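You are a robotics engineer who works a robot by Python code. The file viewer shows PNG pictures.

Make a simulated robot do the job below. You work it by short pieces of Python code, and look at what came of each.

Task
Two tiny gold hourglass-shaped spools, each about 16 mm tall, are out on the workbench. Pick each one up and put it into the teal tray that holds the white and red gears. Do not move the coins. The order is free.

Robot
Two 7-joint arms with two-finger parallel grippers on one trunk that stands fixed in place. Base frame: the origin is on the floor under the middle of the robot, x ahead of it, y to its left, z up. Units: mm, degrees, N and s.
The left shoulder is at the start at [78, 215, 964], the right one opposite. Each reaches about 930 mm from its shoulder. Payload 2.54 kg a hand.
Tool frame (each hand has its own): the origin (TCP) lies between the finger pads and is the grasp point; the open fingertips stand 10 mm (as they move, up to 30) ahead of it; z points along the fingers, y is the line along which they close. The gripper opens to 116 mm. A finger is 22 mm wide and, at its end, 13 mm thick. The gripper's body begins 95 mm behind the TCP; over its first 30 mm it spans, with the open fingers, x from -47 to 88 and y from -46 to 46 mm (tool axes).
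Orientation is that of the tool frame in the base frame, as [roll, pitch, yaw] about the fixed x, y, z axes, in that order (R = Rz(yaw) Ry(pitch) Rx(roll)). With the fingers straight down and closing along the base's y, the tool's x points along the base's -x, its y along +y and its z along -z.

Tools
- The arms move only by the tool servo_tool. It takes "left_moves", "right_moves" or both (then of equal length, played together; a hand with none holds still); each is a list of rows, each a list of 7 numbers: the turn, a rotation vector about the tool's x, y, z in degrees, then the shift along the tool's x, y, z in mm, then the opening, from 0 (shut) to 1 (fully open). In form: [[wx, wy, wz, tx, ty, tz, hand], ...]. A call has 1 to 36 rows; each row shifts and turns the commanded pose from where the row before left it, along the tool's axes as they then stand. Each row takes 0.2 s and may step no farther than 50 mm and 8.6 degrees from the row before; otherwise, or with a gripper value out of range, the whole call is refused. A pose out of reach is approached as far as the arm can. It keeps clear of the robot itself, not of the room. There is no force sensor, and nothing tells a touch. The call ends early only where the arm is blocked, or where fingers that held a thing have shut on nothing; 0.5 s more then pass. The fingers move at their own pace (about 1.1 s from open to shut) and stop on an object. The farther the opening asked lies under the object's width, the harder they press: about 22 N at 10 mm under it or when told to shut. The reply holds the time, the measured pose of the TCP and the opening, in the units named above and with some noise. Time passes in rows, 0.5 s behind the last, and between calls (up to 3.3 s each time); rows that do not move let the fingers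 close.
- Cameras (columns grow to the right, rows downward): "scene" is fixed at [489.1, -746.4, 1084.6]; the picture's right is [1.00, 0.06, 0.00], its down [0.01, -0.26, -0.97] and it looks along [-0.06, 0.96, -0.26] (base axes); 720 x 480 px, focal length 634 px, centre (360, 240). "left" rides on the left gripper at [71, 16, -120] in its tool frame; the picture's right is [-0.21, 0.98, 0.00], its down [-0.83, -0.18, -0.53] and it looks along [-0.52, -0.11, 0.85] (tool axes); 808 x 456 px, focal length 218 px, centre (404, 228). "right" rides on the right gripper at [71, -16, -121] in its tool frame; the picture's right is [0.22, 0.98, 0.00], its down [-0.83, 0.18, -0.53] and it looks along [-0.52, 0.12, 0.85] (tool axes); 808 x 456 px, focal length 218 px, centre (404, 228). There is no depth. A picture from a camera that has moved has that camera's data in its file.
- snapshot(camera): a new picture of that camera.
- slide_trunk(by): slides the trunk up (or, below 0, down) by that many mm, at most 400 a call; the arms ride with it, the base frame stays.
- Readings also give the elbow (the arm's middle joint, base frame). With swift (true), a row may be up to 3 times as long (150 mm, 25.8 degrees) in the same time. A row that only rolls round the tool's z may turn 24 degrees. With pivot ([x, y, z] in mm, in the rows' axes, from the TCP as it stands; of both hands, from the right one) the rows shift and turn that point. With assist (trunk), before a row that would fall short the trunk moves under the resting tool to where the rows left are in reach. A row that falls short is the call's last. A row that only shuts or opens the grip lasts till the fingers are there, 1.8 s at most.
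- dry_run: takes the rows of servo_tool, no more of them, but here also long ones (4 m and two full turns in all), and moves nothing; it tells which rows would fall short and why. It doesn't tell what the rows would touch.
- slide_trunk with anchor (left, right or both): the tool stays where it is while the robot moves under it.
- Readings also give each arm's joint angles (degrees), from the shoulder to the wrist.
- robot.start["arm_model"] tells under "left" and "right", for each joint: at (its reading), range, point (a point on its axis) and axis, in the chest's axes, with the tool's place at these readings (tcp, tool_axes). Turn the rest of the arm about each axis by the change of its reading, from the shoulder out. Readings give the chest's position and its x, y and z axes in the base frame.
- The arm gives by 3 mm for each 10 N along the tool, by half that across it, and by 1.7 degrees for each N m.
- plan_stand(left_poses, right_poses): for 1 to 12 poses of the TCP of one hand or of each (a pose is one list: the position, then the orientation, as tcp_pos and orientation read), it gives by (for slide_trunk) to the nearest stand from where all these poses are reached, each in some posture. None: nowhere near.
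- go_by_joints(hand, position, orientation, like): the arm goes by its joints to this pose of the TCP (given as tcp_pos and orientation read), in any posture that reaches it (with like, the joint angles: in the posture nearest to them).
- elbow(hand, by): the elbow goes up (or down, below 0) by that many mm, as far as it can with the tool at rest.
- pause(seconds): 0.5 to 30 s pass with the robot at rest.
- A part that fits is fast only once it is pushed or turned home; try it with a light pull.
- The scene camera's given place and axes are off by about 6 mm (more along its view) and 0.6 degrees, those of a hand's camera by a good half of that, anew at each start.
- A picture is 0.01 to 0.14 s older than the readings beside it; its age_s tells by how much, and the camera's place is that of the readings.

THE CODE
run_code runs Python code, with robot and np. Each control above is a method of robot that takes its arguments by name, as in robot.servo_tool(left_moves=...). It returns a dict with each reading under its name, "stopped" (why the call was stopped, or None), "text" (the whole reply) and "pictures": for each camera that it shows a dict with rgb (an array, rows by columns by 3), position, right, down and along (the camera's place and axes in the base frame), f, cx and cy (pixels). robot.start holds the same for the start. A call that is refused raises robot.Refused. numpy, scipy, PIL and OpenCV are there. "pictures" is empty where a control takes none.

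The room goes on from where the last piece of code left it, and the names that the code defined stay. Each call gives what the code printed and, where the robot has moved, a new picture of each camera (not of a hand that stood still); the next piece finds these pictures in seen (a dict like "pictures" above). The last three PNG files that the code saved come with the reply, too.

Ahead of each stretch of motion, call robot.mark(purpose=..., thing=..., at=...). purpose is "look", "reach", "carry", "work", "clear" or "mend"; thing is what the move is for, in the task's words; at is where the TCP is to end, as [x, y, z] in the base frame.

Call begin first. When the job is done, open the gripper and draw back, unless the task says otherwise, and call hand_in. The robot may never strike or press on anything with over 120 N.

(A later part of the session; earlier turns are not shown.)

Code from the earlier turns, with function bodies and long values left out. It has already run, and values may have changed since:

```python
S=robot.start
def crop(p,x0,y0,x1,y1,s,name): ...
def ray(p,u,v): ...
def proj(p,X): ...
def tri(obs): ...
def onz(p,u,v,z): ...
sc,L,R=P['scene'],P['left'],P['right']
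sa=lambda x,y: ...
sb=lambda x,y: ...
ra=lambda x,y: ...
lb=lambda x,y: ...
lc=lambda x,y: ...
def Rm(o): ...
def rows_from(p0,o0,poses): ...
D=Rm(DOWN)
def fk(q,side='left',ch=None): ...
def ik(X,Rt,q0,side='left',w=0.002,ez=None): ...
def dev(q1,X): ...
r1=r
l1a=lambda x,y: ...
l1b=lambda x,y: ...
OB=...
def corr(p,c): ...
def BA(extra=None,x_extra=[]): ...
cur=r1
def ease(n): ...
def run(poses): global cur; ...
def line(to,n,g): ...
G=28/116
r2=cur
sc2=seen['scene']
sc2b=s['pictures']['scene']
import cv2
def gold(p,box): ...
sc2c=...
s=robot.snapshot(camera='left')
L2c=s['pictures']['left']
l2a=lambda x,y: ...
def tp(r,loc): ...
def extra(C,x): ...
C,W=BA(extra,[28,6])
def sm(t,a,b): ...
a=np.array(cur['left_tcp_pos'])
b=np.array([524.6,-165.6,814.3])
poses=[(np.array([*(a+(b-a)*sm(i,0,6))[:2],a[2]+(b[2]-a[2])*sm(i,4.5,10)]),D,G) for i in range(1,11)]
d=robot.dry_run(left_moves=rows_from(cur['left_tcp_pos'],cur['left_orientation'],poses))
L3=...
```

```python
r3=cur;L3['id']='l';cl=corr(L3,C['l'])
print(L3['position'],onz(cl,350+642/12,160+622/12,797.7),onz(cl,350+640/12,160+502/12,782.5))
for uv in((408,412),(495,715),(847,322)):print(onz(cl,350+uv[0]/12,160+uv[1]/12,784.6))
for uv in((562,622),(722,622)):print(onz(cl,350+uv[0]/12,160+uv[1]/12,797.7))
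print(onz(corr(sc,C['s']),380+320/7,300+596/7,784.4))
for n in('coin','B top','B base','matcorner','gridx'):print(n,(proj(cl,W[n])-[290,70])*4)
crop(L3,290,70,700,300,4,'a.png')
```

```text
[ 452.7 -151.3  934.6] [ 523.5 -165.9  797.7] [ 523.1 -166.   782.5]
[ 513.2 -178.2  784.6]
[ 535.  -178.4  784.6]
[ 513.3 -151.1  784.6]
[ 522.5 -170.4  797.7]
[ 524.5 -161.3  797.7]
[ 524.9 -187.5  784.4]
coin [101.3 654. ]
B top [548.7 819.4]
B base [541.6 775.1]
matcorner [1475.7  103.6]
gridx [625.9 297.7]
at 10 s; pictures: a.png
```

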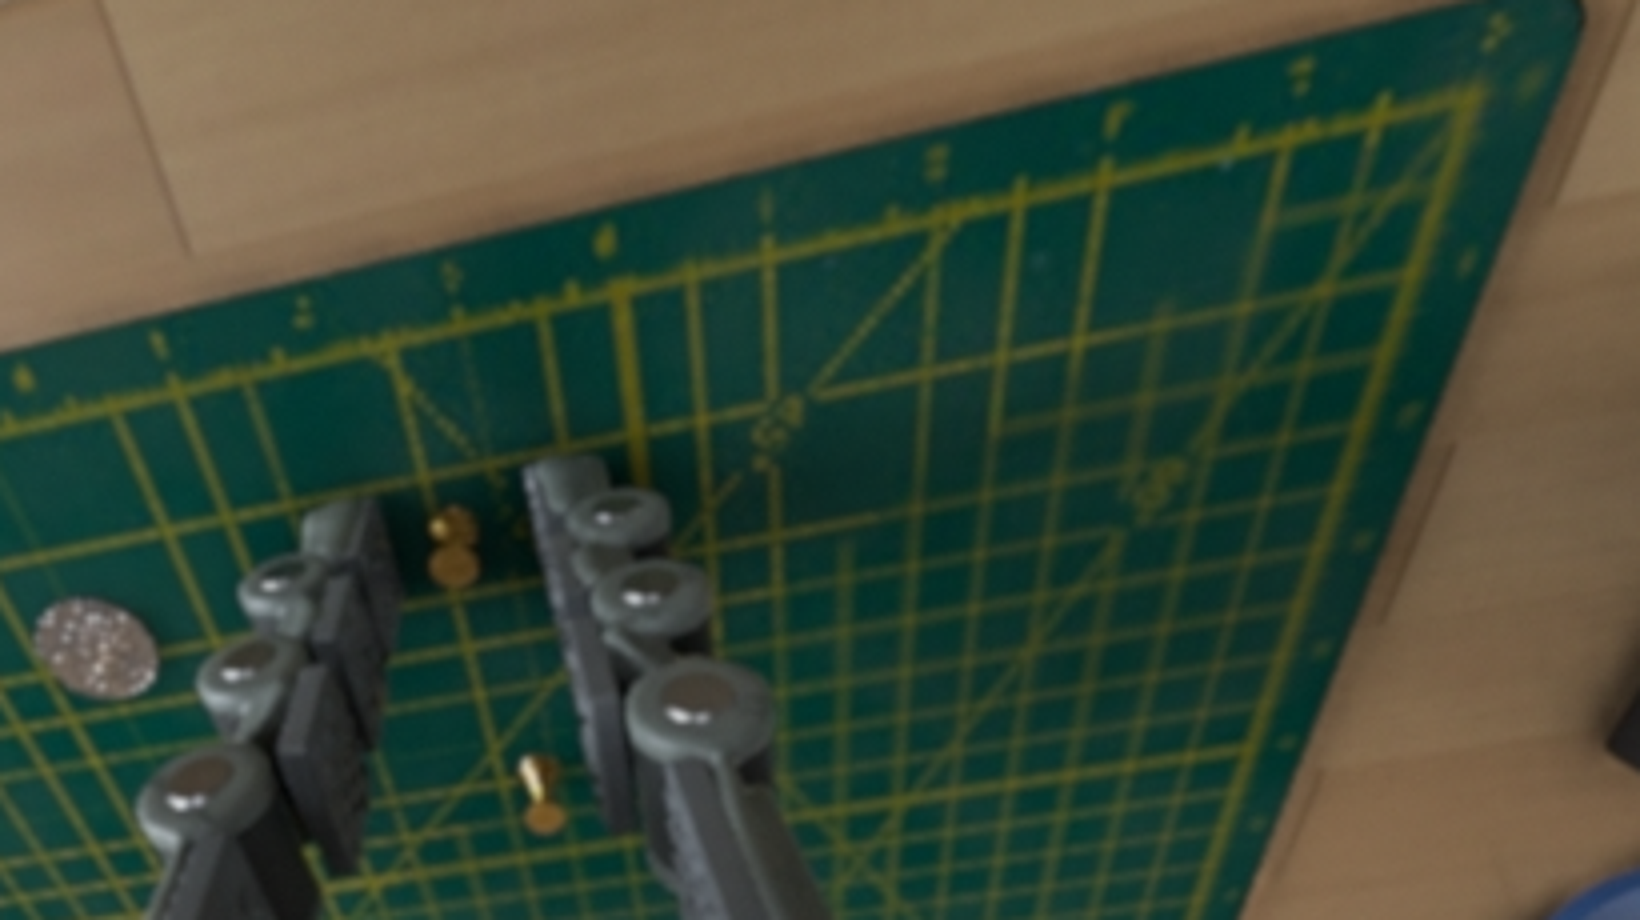

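```python
robot.mark(purpose="reach",thing="first gold spool",at=[523.8,-167.1,814.0])
cur=robot.servo_tool(left_moves=[[0,0,0,0,-1.1,0.4,0.12],[0,0,0,0,0,0,0]])
print(cur['text'])
L4=robot.snapshot(camera='left')['pictures']['left'];crop(L4,350,160,470,250,12,'a.png')
```

```text
t: 10.7
left_tcp_pos: [523.3, -167.1, 813.9]
left_orientation: [-180.0, 0.1, 179.9]
left_grip_width: 7.4
left_joint angles: [112.2, -8.1, -105.7, 68.2, 117.6, -81.8, 71.1]
left_elbow: [399.3, 146.6, 1086.4]
right_tcp_pos: [313.3, -113.3, 1098.0]
right_orientation: [179.9, 0.1, 180.0]
right_grip_width: 116.0
right_joint angles: [135.8, 37.3, -75.2, 105.1, -38.6, 115.3, -94.6]
right_elbow: [278.5, -411.0, 1173.3]
left joints allow a turn about the tool's z of: [240.0, -120.0]
trunk travel left (down, up): [-200.0, 89.0]
chest position: [47.9, 0.5, 962.9]
chest axes: [[1.0, 0.0, 0.0], [0.0, 1.0, 0.0], [0.0, 0.0, 1.0]]
at 11 s; pictures: scene, left, a.png
```

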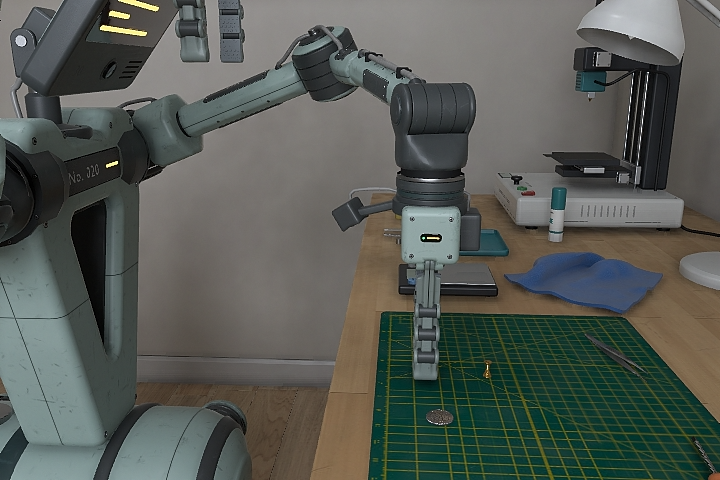

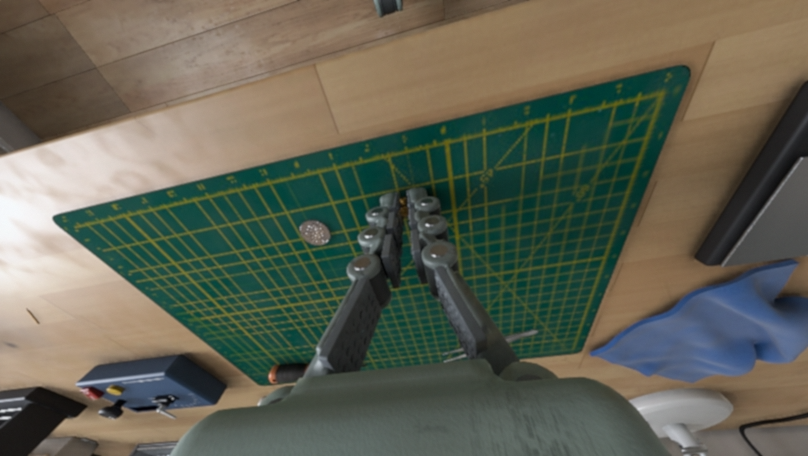

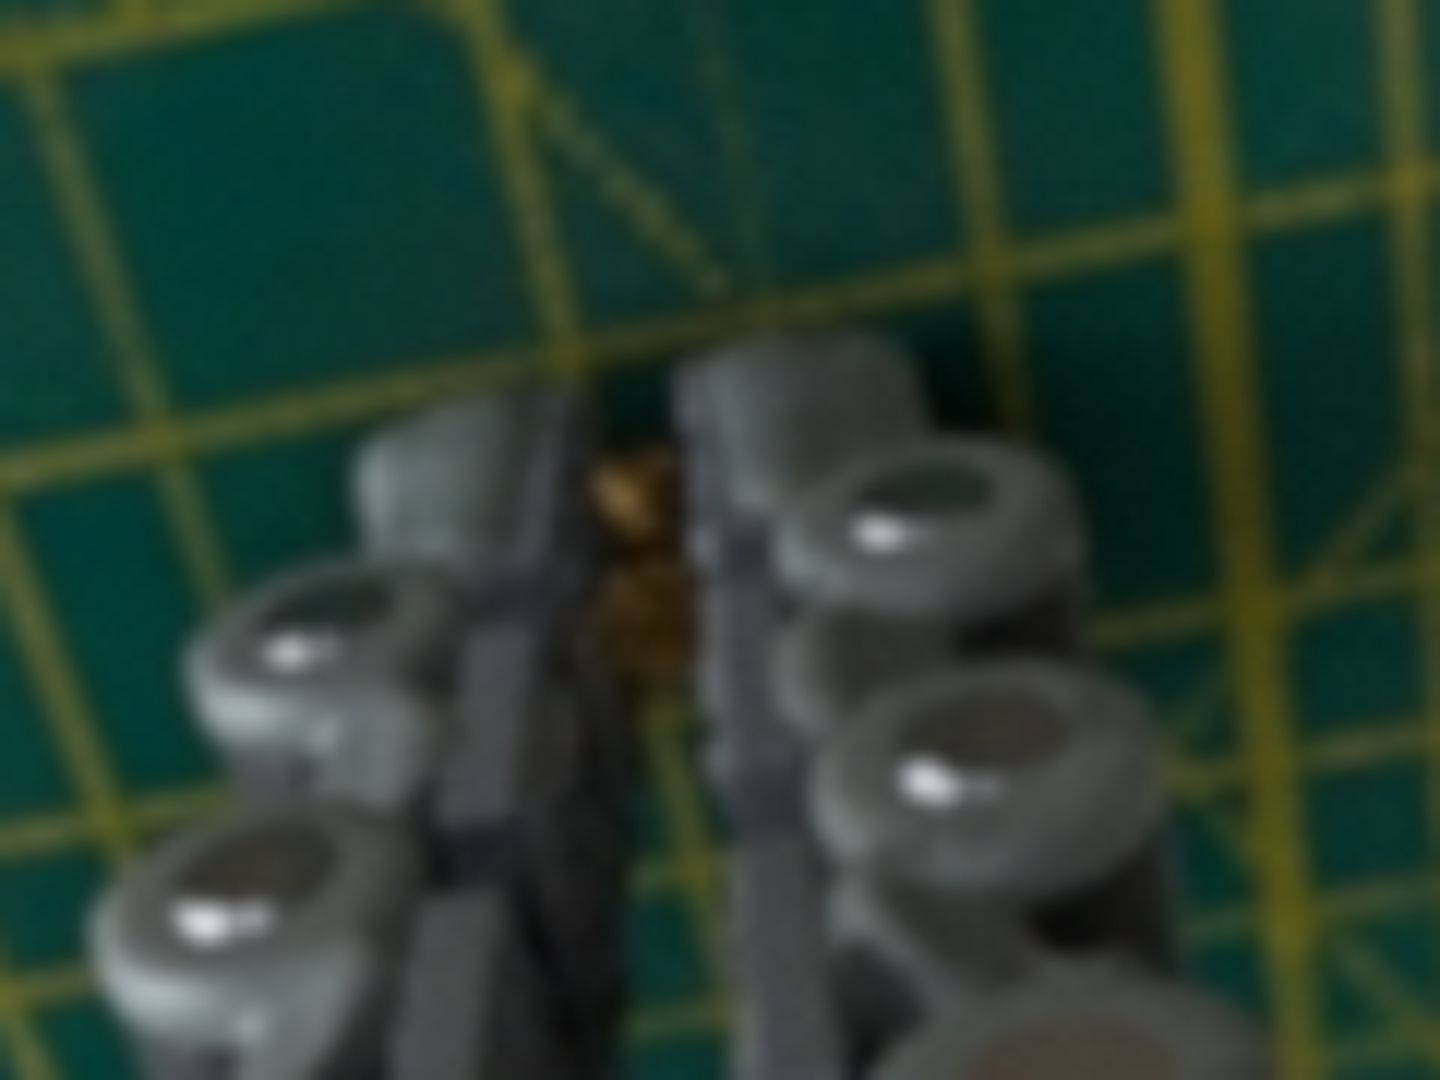

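```python
def arc(b,zt,n,g,up=5,dn=5,lead=1.5,tail=1.5):
    a=np.array(cur['left_tcp_pos']);b=np.array(b,float);out=[]
    for i in range(1,n+1):
        p=a+(b-a)*sm(i,lead,n-tail)
        p[2]=a[2]+(zt-a[2])*sm(i,0,up)+(b[2]-zt)*sm(i,n-dn,n)
        out.append((p,D,g))
    return out
poses=arc([651,367,836],875,21,0)
rows=rows_from(cur['left_tcp_pos'],cur['left_orientation'],poses);print(max(np.linalg.norm(x[3:6]) for x in rows))
d=robot.dry_run(left_moves=rows);print(d['text'])
print('printer corner',onz(corr(sc,C['s']),516,224,786))
if d['text'].startswith('every row'):
    robot.mark(purpose="carry",thing="first gold spool",at=[651,367,814])
    run(poses)
    L5=robot.snapshot(camera='left')['pictures']['left'];sc5=robot.snapshot(camera='scene')['pictures']['scene']
    crop(L5,270,120,510,280,6,'a.png');crop(sc5,430,200,530,270,12,'b.png')
```

```text
45.71575103786753
every row is in reach
printer corner [724.7 467.6 786. ]
None {'t': 15.4, 'left_tcp_pos': [649.0, 366.6, 836.9], 'left_orientation': [179.8, 0.0, -179.7], 'left_grip_width': 7.4, 'left_joint angles': [112.9, 45.2, -112.6, 65.7, 106.7, -91.4, 17.9], 'left_elbow': [318.8, 450.1, 1060.5], 'chest position': [48.2, -0.7, 964.6]}
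at 15 s; pictures: scene, left, a.png, b.png
```

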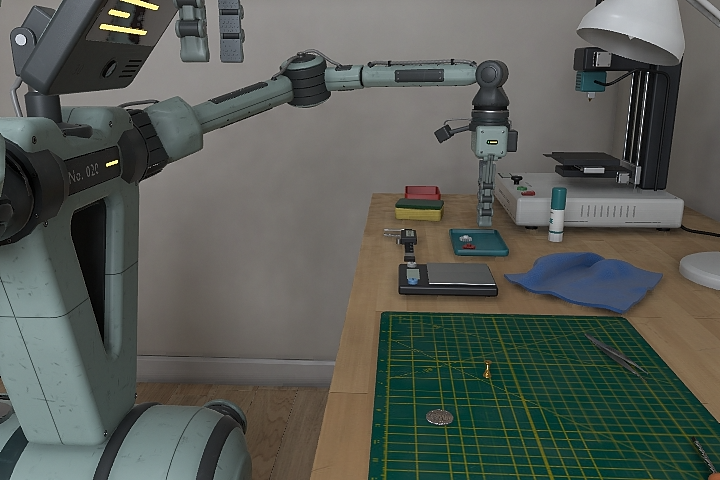

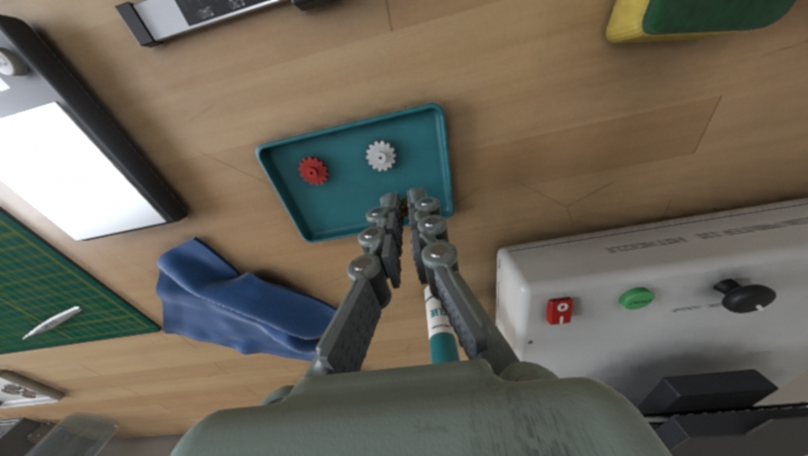

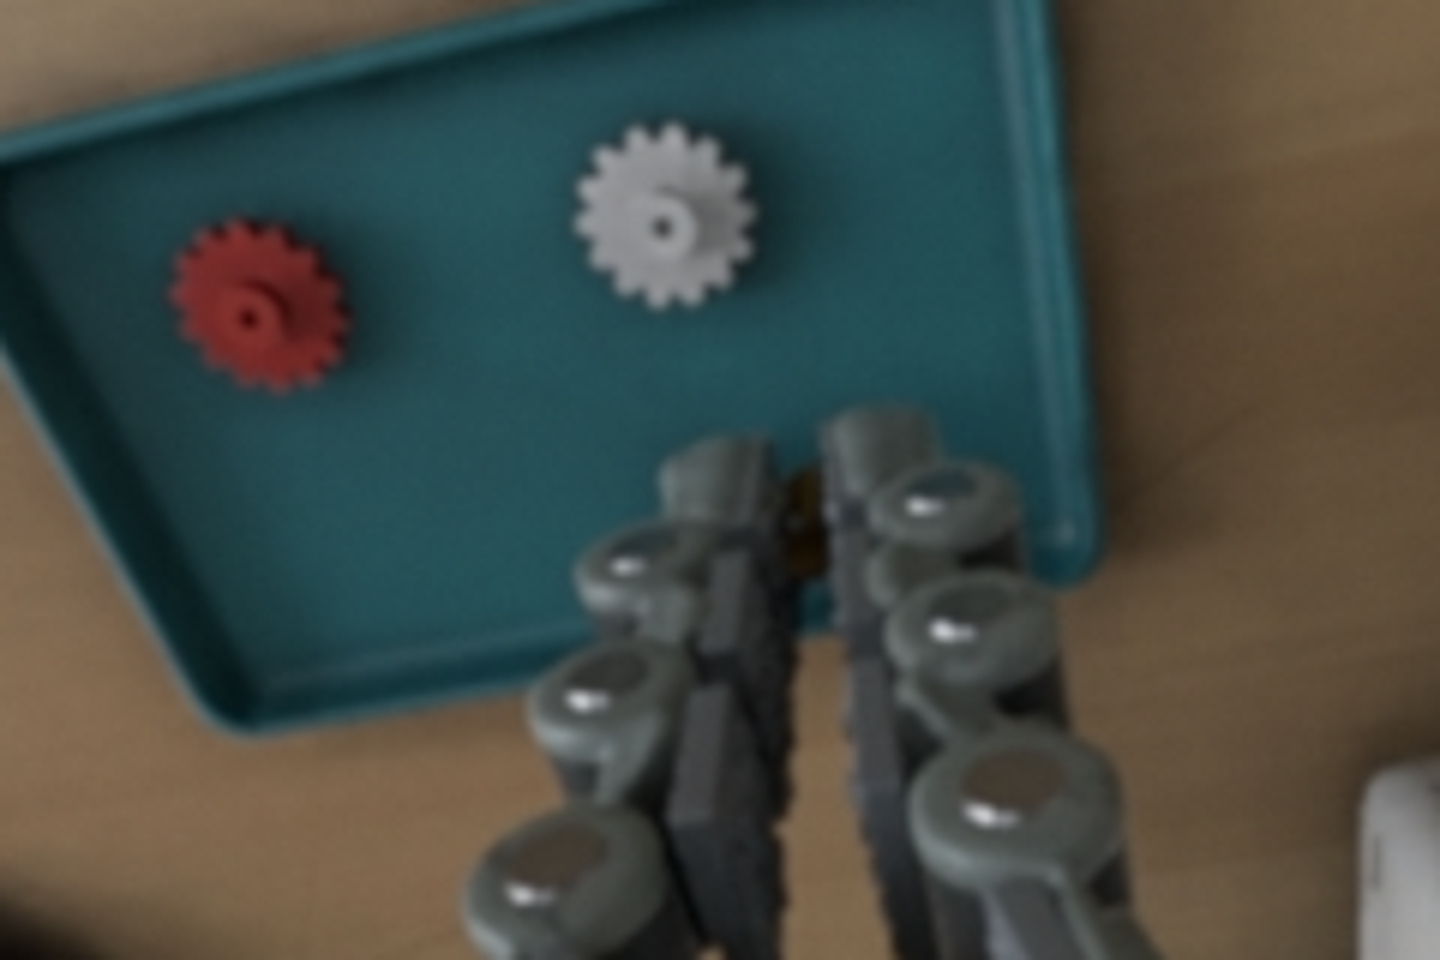

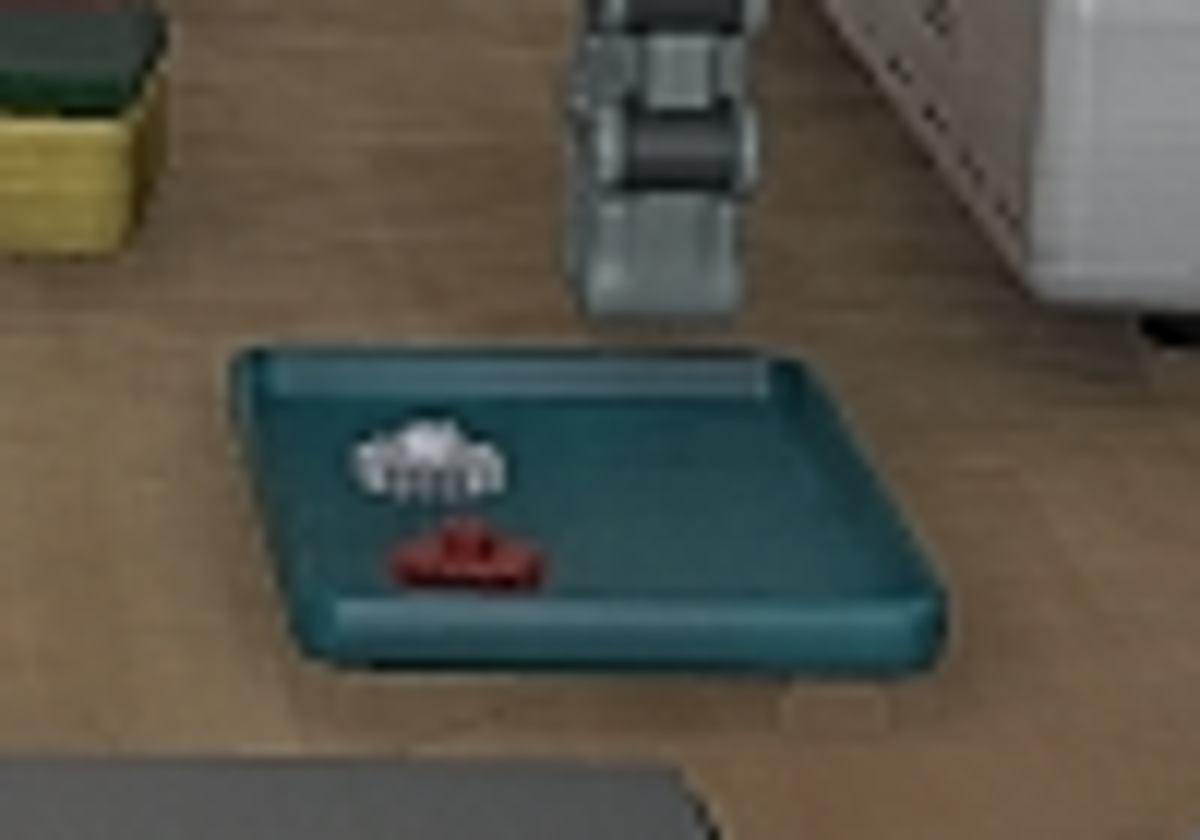

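```python
r5=cur;cl=corr(L5,C['l']);cs=corr(sc5,C['s'])
print(L5['position'],seen['left']['position'])
l5=lambda x,y:(cl,270+x/6,120+y/6);s5=lambda x,y:(cs,430+x/12,200+y/12)
for n,o in dict(whub=[l5(662,227),s5(432,428)],wface=[l5(668,214),s5(430,455)],rhub=[l5(248,317),s5(468,528)],rface=[l5(260,305),s5(468,558)],rim=[l5(235,733),s5(935,595)],rim2=[l5(1090,575),s5(795,355)]).items():print(n,*tri(o))
def ony(p,u,v,y):
    o,d=ray(p,u,v);return o+d*(y-o[1])/d[1]
print('gear edges',onz(*l5(575,228),785),onz(*l5(760,212),785),onz(*l5(680,310),785))
fl=onz(*l5(1010,250),782);print('floor edge',fl,ony(*s5(550,399),fl[1]))
print('floor edge +x',onz(*l5(420,650),782))
print('gear bottom',ony(*s5(432,501),onz(*l5(575,228),785)[1]))
print('tip',ony(*s5(662,320),366.6-3.7-8))
print('tray bottom',ony(*s5(620,672),269))
```

```text
[579.7 381.3 956.8] [579.7 381.3 956.8]
whub [617.5 357.2 790.5] [array([-0.2, -0.8]), array([ 0.3, -0.1])]
wface [617.3 357.6 786.1] [array([-0.1, -0.5]), array([ 0.2, -0. ])]
rhub [617.3 302.5 790.5] [array([-0.3, -0.8]), array([ 0.3, -0.1])]
rface [617.3 302.4 786. ] [array([-0.2, -0.6]), array([ 0.2, -0.1])]
rim [677.9 272.2 790.6] [array([-0.1, -0.5]), array([ 0.2, -0.1])]
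rim2 [677.6 403.9 790.7] [array([-0.1, -0.5]), array([ 0.2, -0.1])]
gear edges [617.2 345.4 785. ] [620.1 368.9 785. ] [630.2 355.7 785. ]
floor edge [632.4 399.4 782. ] [639.5 399.4 784. ]
floor edge +x [674.8 301.5 782. ]
gear bottom [616.2 345.4 782.3]
tip [649.7 354.9 808.1]
tray bottom [634.6 269.  779.4]
at 15 s; pictures: none, as the robot has not moved
```

```python
robot.mark(purpose="carry",thing="first gold spool",at=[651,366,814.2])
run(line([651,366,814.2],5,0))
robot.mark(purpose="clear",thing="first gold spool",at=[651,366,814.2])
if cur['stopped'] is None and cur['left_tcp_pos'][2]<816:
    cur=robot.servo_tool(left_moves=[[0,0,0,0,0,0,G]]);print(cur['left_tcp_pos'],cur['left_grip_width'])
L6=robot.snapshot(camera='left')['pictures']['left'];crop(L6,300,130,480,260,8,'a.png')
```

```text
None {'t': 16.6, 'left_tcp_pos': [651.5, 366.2, 814.6], 'left_orientation': [179.8, -0.1, 179.9], 'left_grip_width': 7.4, 'left_joint angles': [111.8, 45.4, -114.3, 66.6, 107.0, -88.6, 17.7], 'left_elbow': [319.7, 451.3, 1051.7], 'chest position': [48.2, -0.7, 964.1]}
[651.4, 366.2, 814.6] 28.0
at 17 s; pictures: scene, left, a.png
```

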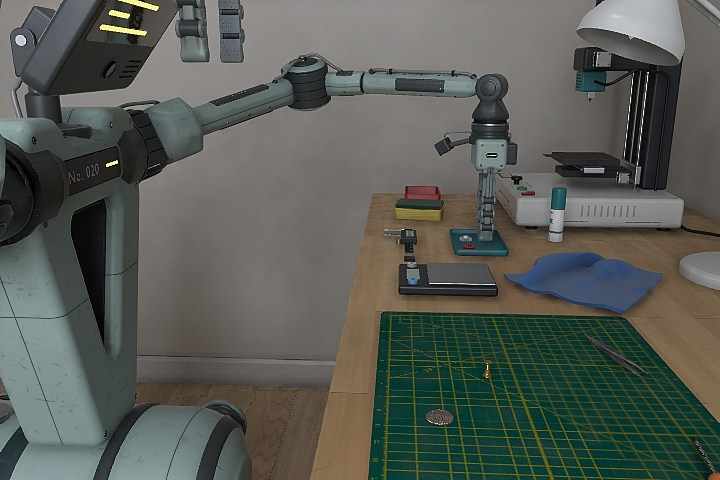

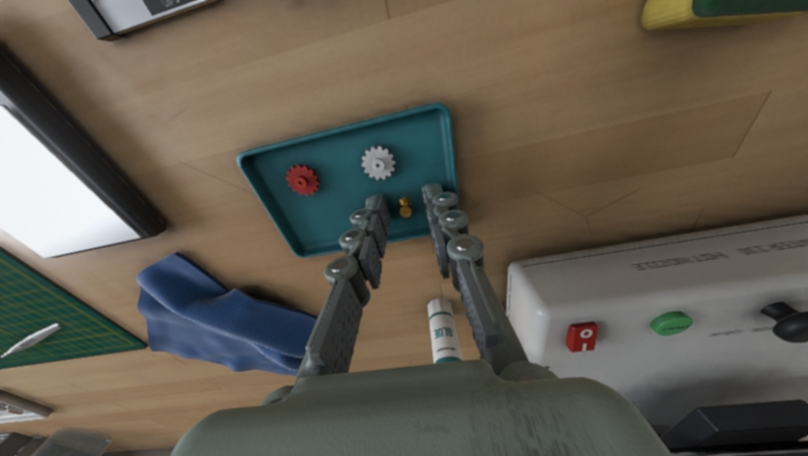

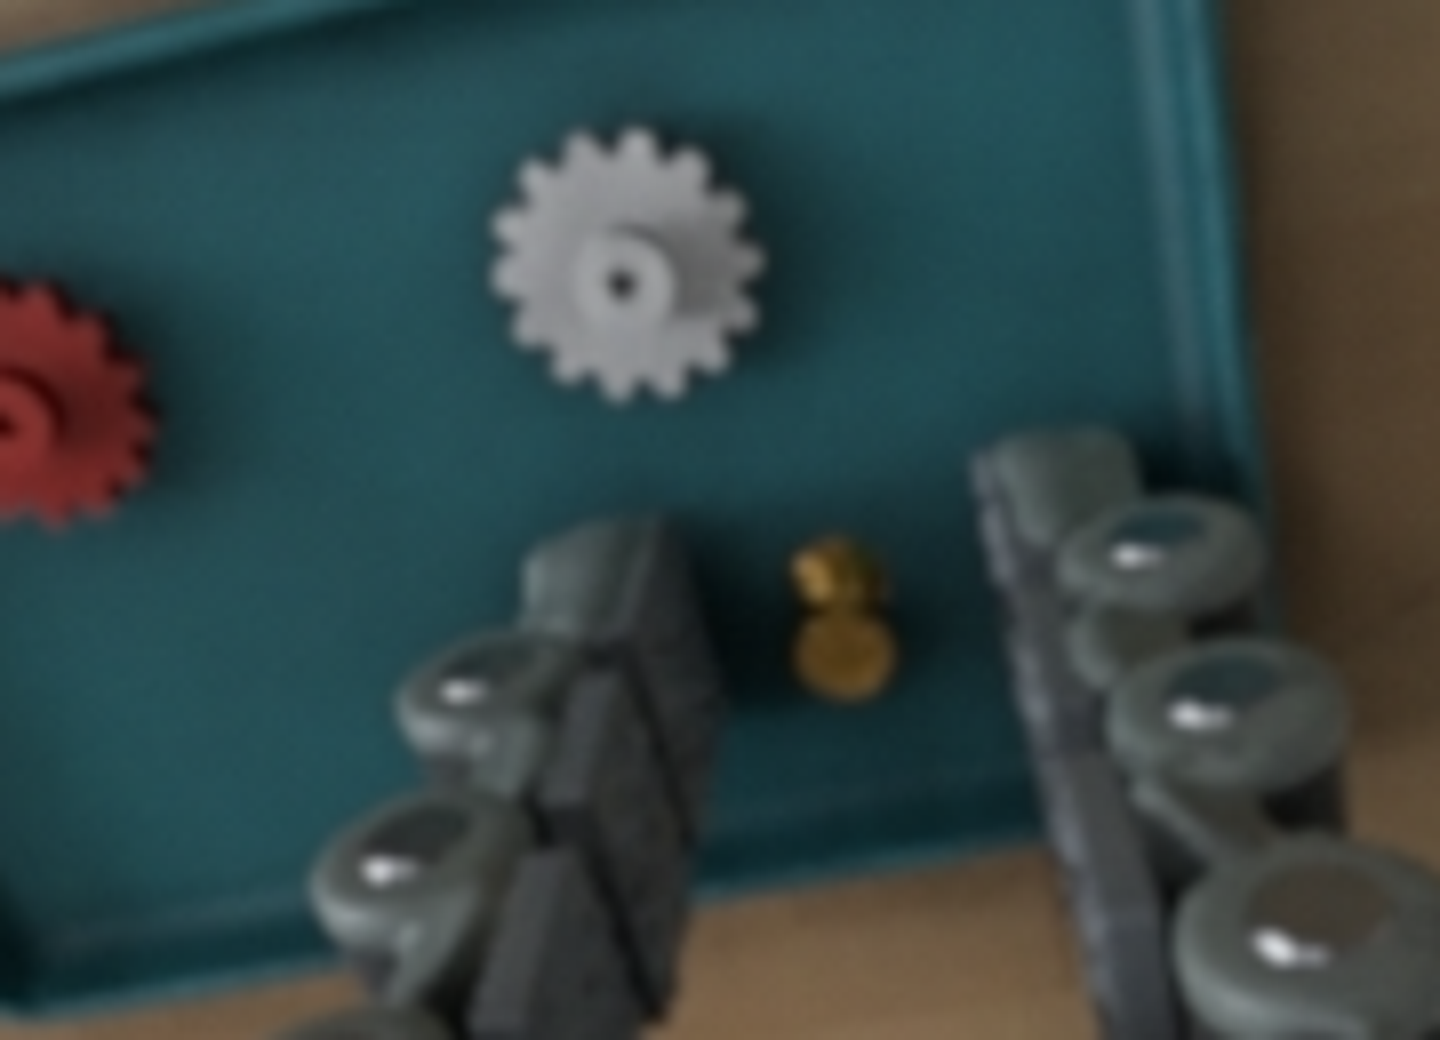

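```python
poses=arc([586.5,-161.5,840],872,21,G,lead=2,tail=1)
rows=rows_from(cur['left_tcp_pos'],cur['left_orientation'],poses);print(max(np.linalg.norm(x[3:6]) for x in rows))
d=robot.dry_run(left_moves=rows);print(d['text'])
if d['text'].startswith('every row'):
    robot.mark(purpose="reach",thing="second gold spool",at=[586.5,-161.5,814])
    run(poses)
```

```text
44.123997360181264
every row is in reach
None {'t': 21.9, 'left_tcp_pos': [586.3, -161.7, 842.6], 'left_orientation': [-179.6, -0.1, 179.8], 'left_grip_width': 28.0, 'left_joint angles': [110.6, -12.1, -105.6, 50.2, 118.3, -88.2, 59.0], 'left_elbow': [394.1, 120.7, 1076.6], 'chest position': [48.2, -0.7, 964.3]}
at 22 s; pictures: scene, left
```

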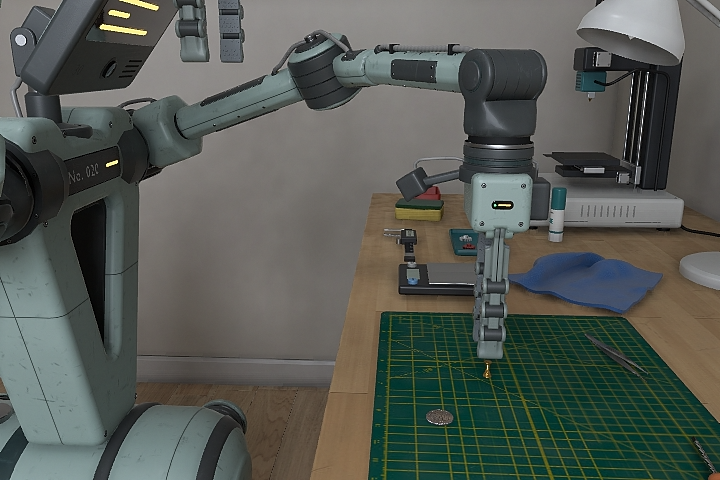

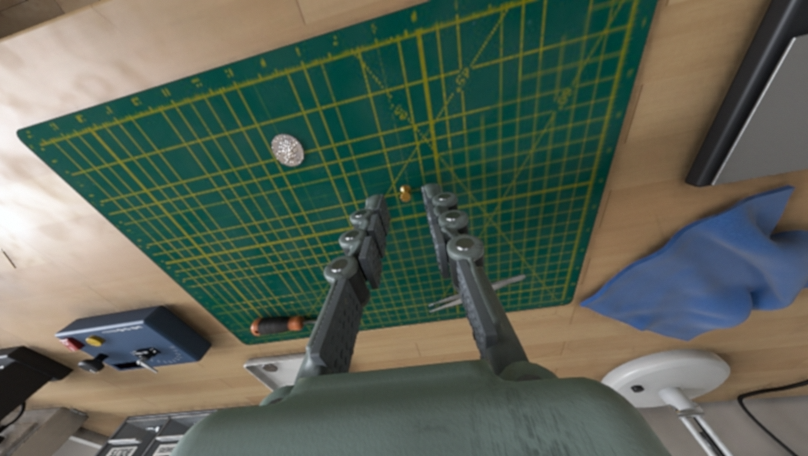

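```python
L7=robot.snapshot(camera='left')['pictures']['left'];crop(L7,350,160,470,250,12,'a.png')
print(L7['position'],seen['left']['position'])
cl=corr(L7,C['l']);print((proj(cl,W['B top'])-[350,160])*12)
print(gold(robot.snapshot(camera='scene')['pictures']['scene'],(385,322,600,470)))
```

```text
[ 514.9 -144.6  961.5] [ 514.9 -144.6  961.5]
[661.1 454.7]
[([487.0, 369.2], 121)]
at 22 s; pictures: a.png
```

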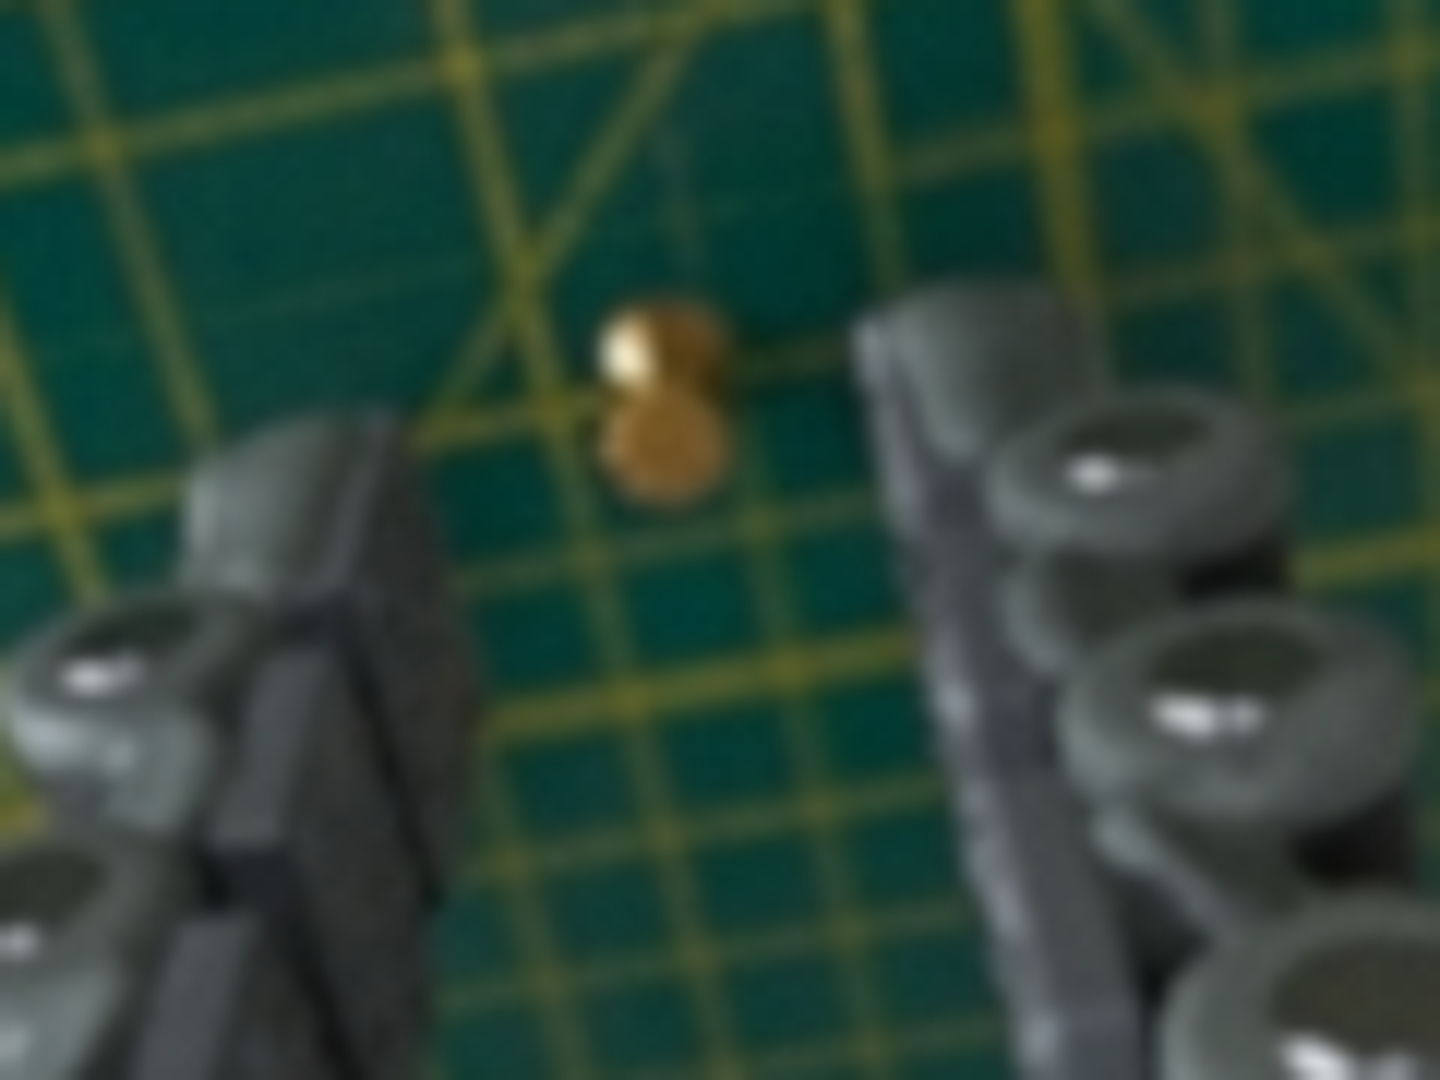

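```python
Bp=onz(cl,350+663/12,160+448/12,797.7);print(Bp)
robot.mark(purpose="reach",thing="second gold spool",at=[float(Bp[0]),float(Bp[1]-1.2),814.3])
run(line([Bp[0],Bp[1]-1.2,814.3],5,G))
L8=robot.snapshot(camera='left')['pictures']['left'];crop(L8,350,160,470,250,12,'a.png')
```

```text
[ 586.5 -159.3  797.7]
None {'t': 23.2, 'left_tcp_pos': [586.6, -158.5, 813.1], 'left_orientation': [179.9, -0.1, -179.6], 'left_grip_width': 28.0, 'left_joint angles': [108.2, -11.8, -106.5, 51.8, 116.4, -86.1, 60.4], 'left_elbow': [401.5, 125.9, 1064.0], 'chest position': [48.3, -0.7, 964.3]}
at 23 s; pictures: scene, left, a.png
```

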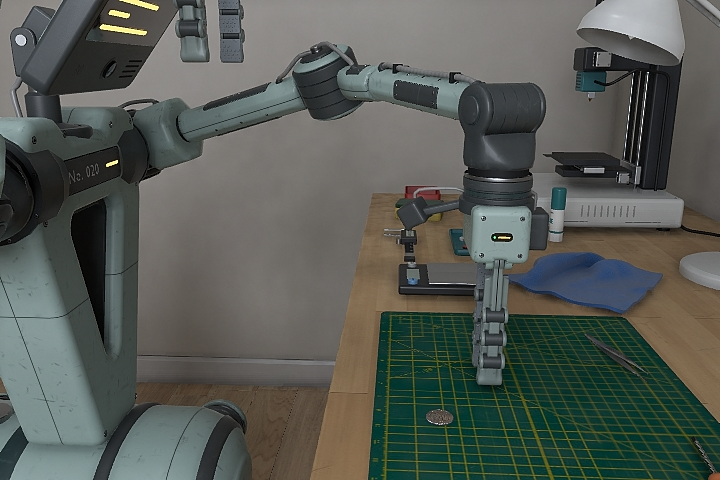

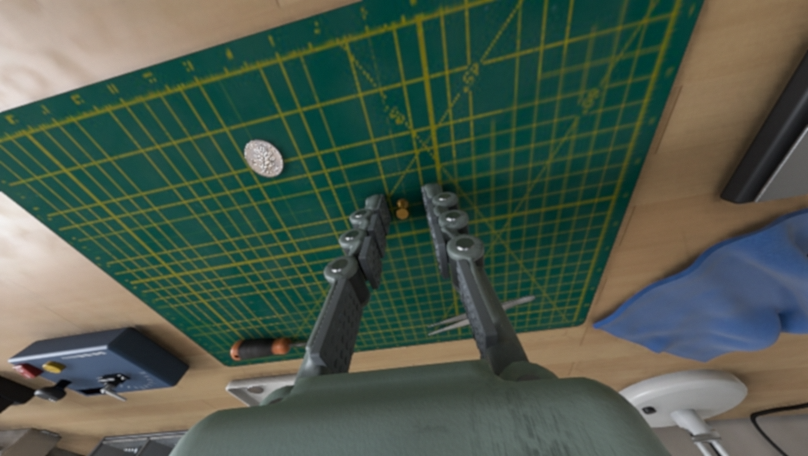

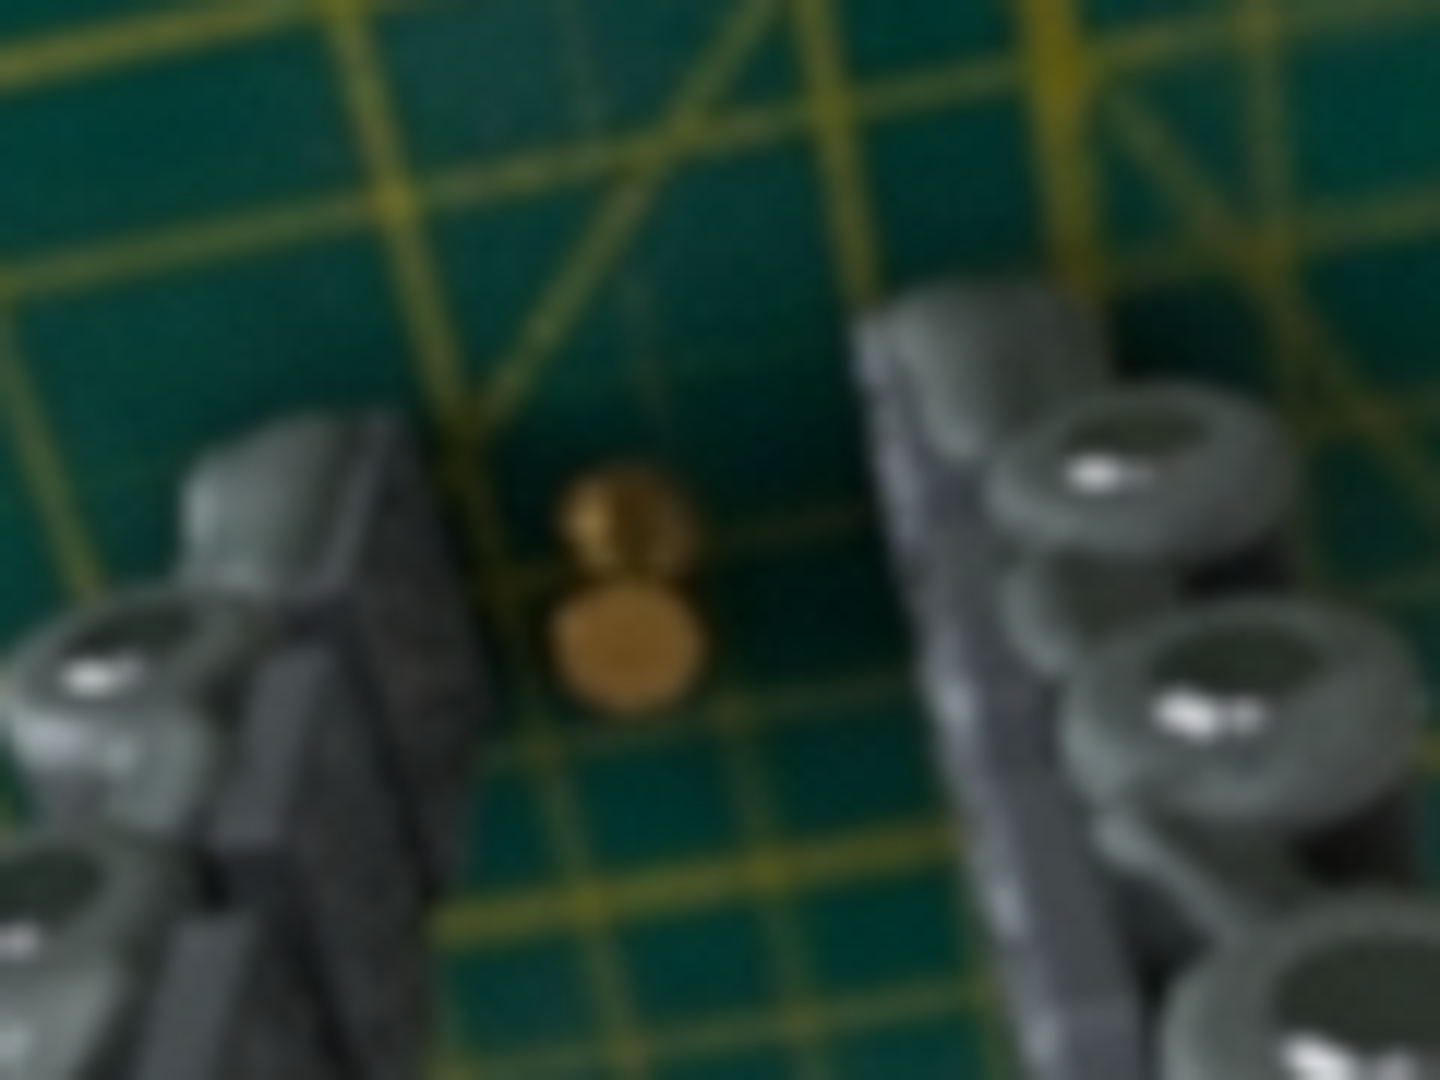

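```python
robot.mark(purpose="reach",thing="second gold spool",at=[586.6,-160.8,813.4])
cur=robot.servo_tool(left_moves=[[0,0,0,0,-2.3,-0.3,0.14],[0,0,0,0,0,0,0]])
print(cur['stopped'],cur['left_tcp_pos'],cur['left_orientation'],cur['left_grip_width'])
zg=cur['left_tcp_pos'][2]
L9=robot.snapshot(camera='left')['pictures']['left'];crop(L9,350,160,470,250,8,'a.png')
```

```text
None [586.5, -162.6, 812.5] [179.9, 0.0, -179.6] 7.1
at 24 s; pictures: scene, left, a.png
```

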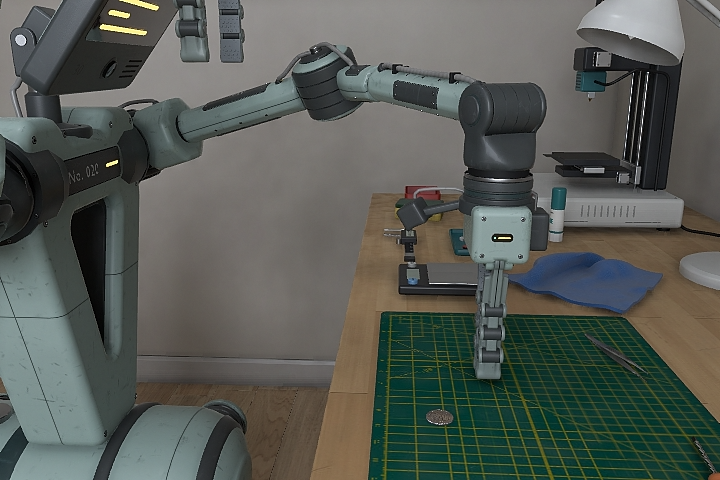

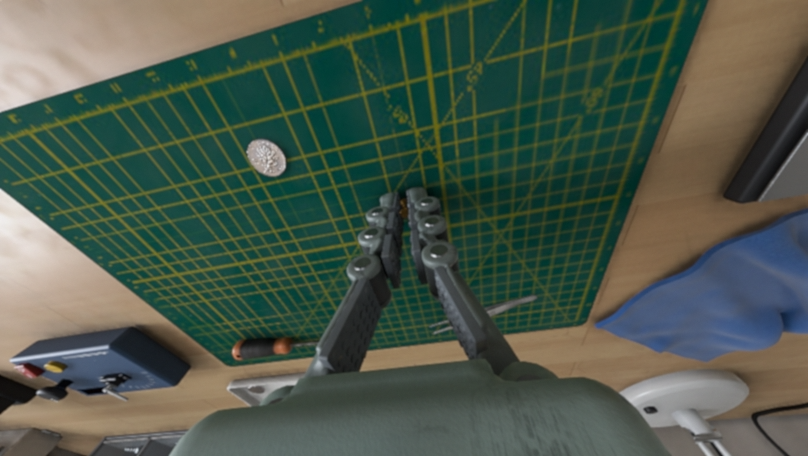

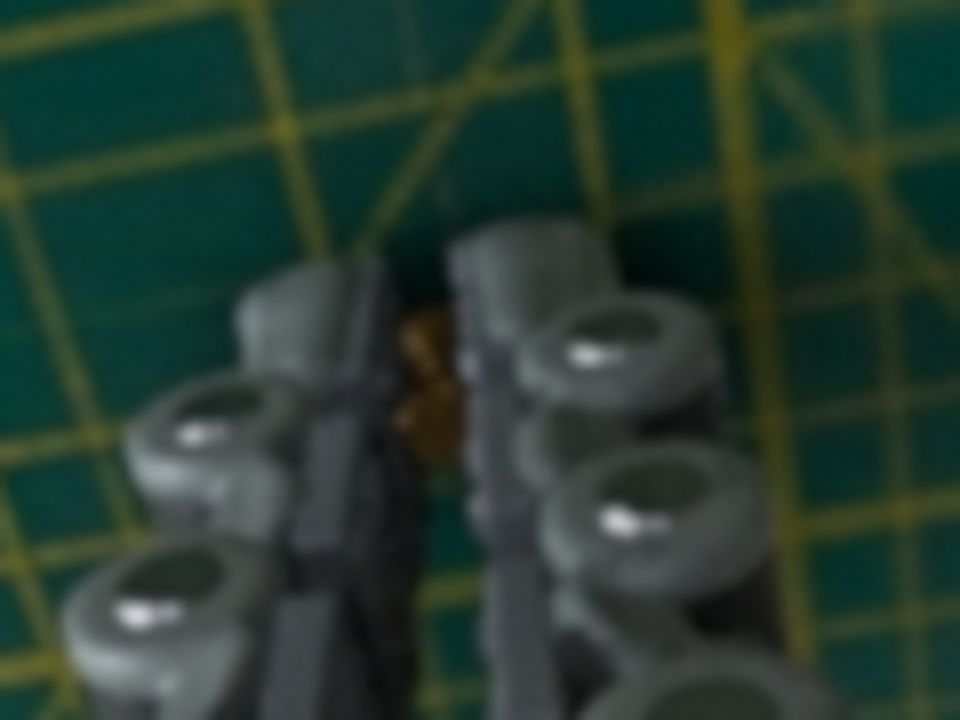

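```python
poses=arc([651.5,314,828],872,20,0,tail=2)
rows=rows_from(cur['left_tcp_pos'],cur['left_orientation'],poses);print(max(np.linalg.norm(x[3:6]) for x in rows))
d=robot.dry_run(left_moves=rows);print(d['text'])
if d['text'].startswith('every row'):
    robot.mark(purpose="carry",thing="second gold spool",at=[651.5,314,813.2])
    run(poses)
    L10=robot.snapshot(camera='left')['pictures']['left'];crop(L10,310,90,550,270,6,'a.png')
```

```text
43.63467105576564
every row is in reach
None {'t': 28.6, 'left_tcp_pos': [654.1, 314.5, 830.4], 'left_orientation': [179.8, 0.1, 179.8], 'left_grip_width': 7.1, 'left_joint angles': [113.0, 41.2, -113.6, 68.4, 108.7, -89.1, 23.3], 'left_elbow': [333.9, 431.4, 1062.2], 'chest position': [48.3, -0.6, 964.2]}
at 29 s; pictures: scene, left, a.png
```

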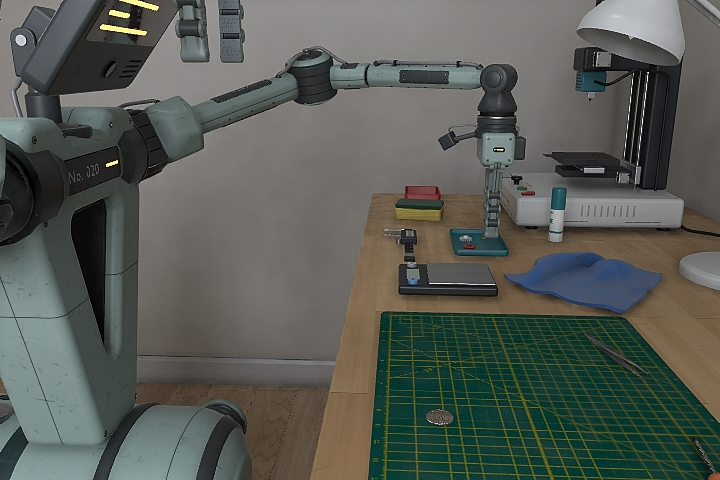

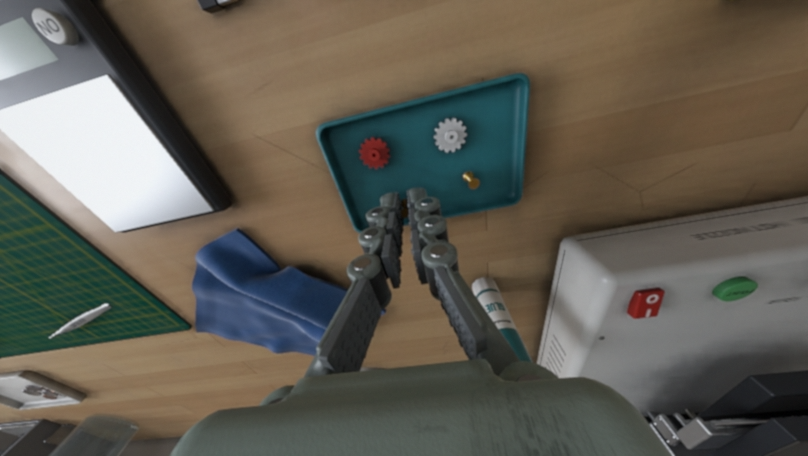

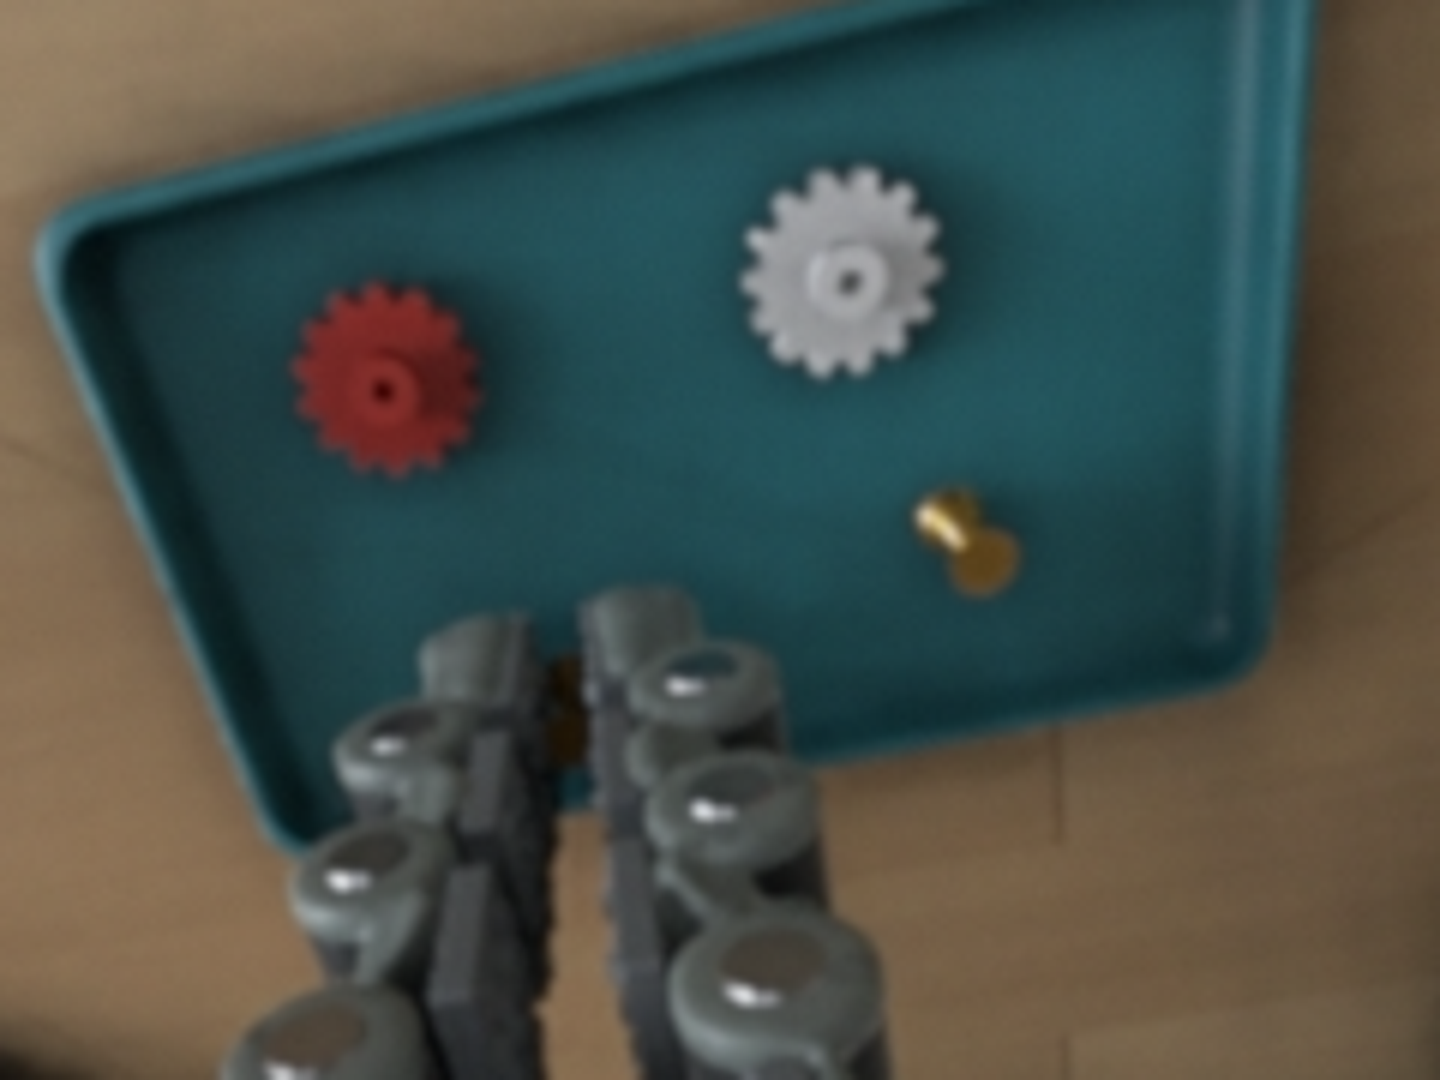

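```python
robot.mark(purpose="carry",thing="second gold spool",at=[653,314.5,813.1])
run(line([653,314.5,813.1],4,0))
if cur['stopped'] is None and cur['left_tcp_pos'][2]<814.5:
    robot.mark(purpose="clear",thing="second gold spool",at=[653,314.5,813.1])
    cur=robot.servo_tool(left_moves=[[0,0,0,0,0,0,G]]);print(cur['left_tcp_pos'],cur['left_grip_width'])
L11=robot.snapshot(camera='left')['pictures']['left'];crop(L11,310,90,550,270,6,'a.png')
```

```text
None {'t': 29.7, 'left_tcp_pos': [652.5, 314.3, 813.3], 'left_orientation': [179.7, 0.2, 179.8], 'left_grip_width': 7.1, 'left_joint angles': [111.7, 41.9, -113.6, 69.7, 107.8, -87.6, 23.9], 'left_elbow': [333.2, 435.9, 1059.1], 'chest position': [48.0, -0.8, 964.3]}
[652.3, 314.0, 812.8] 27.6
at 31 s; pictures: scene, left, a.png
```

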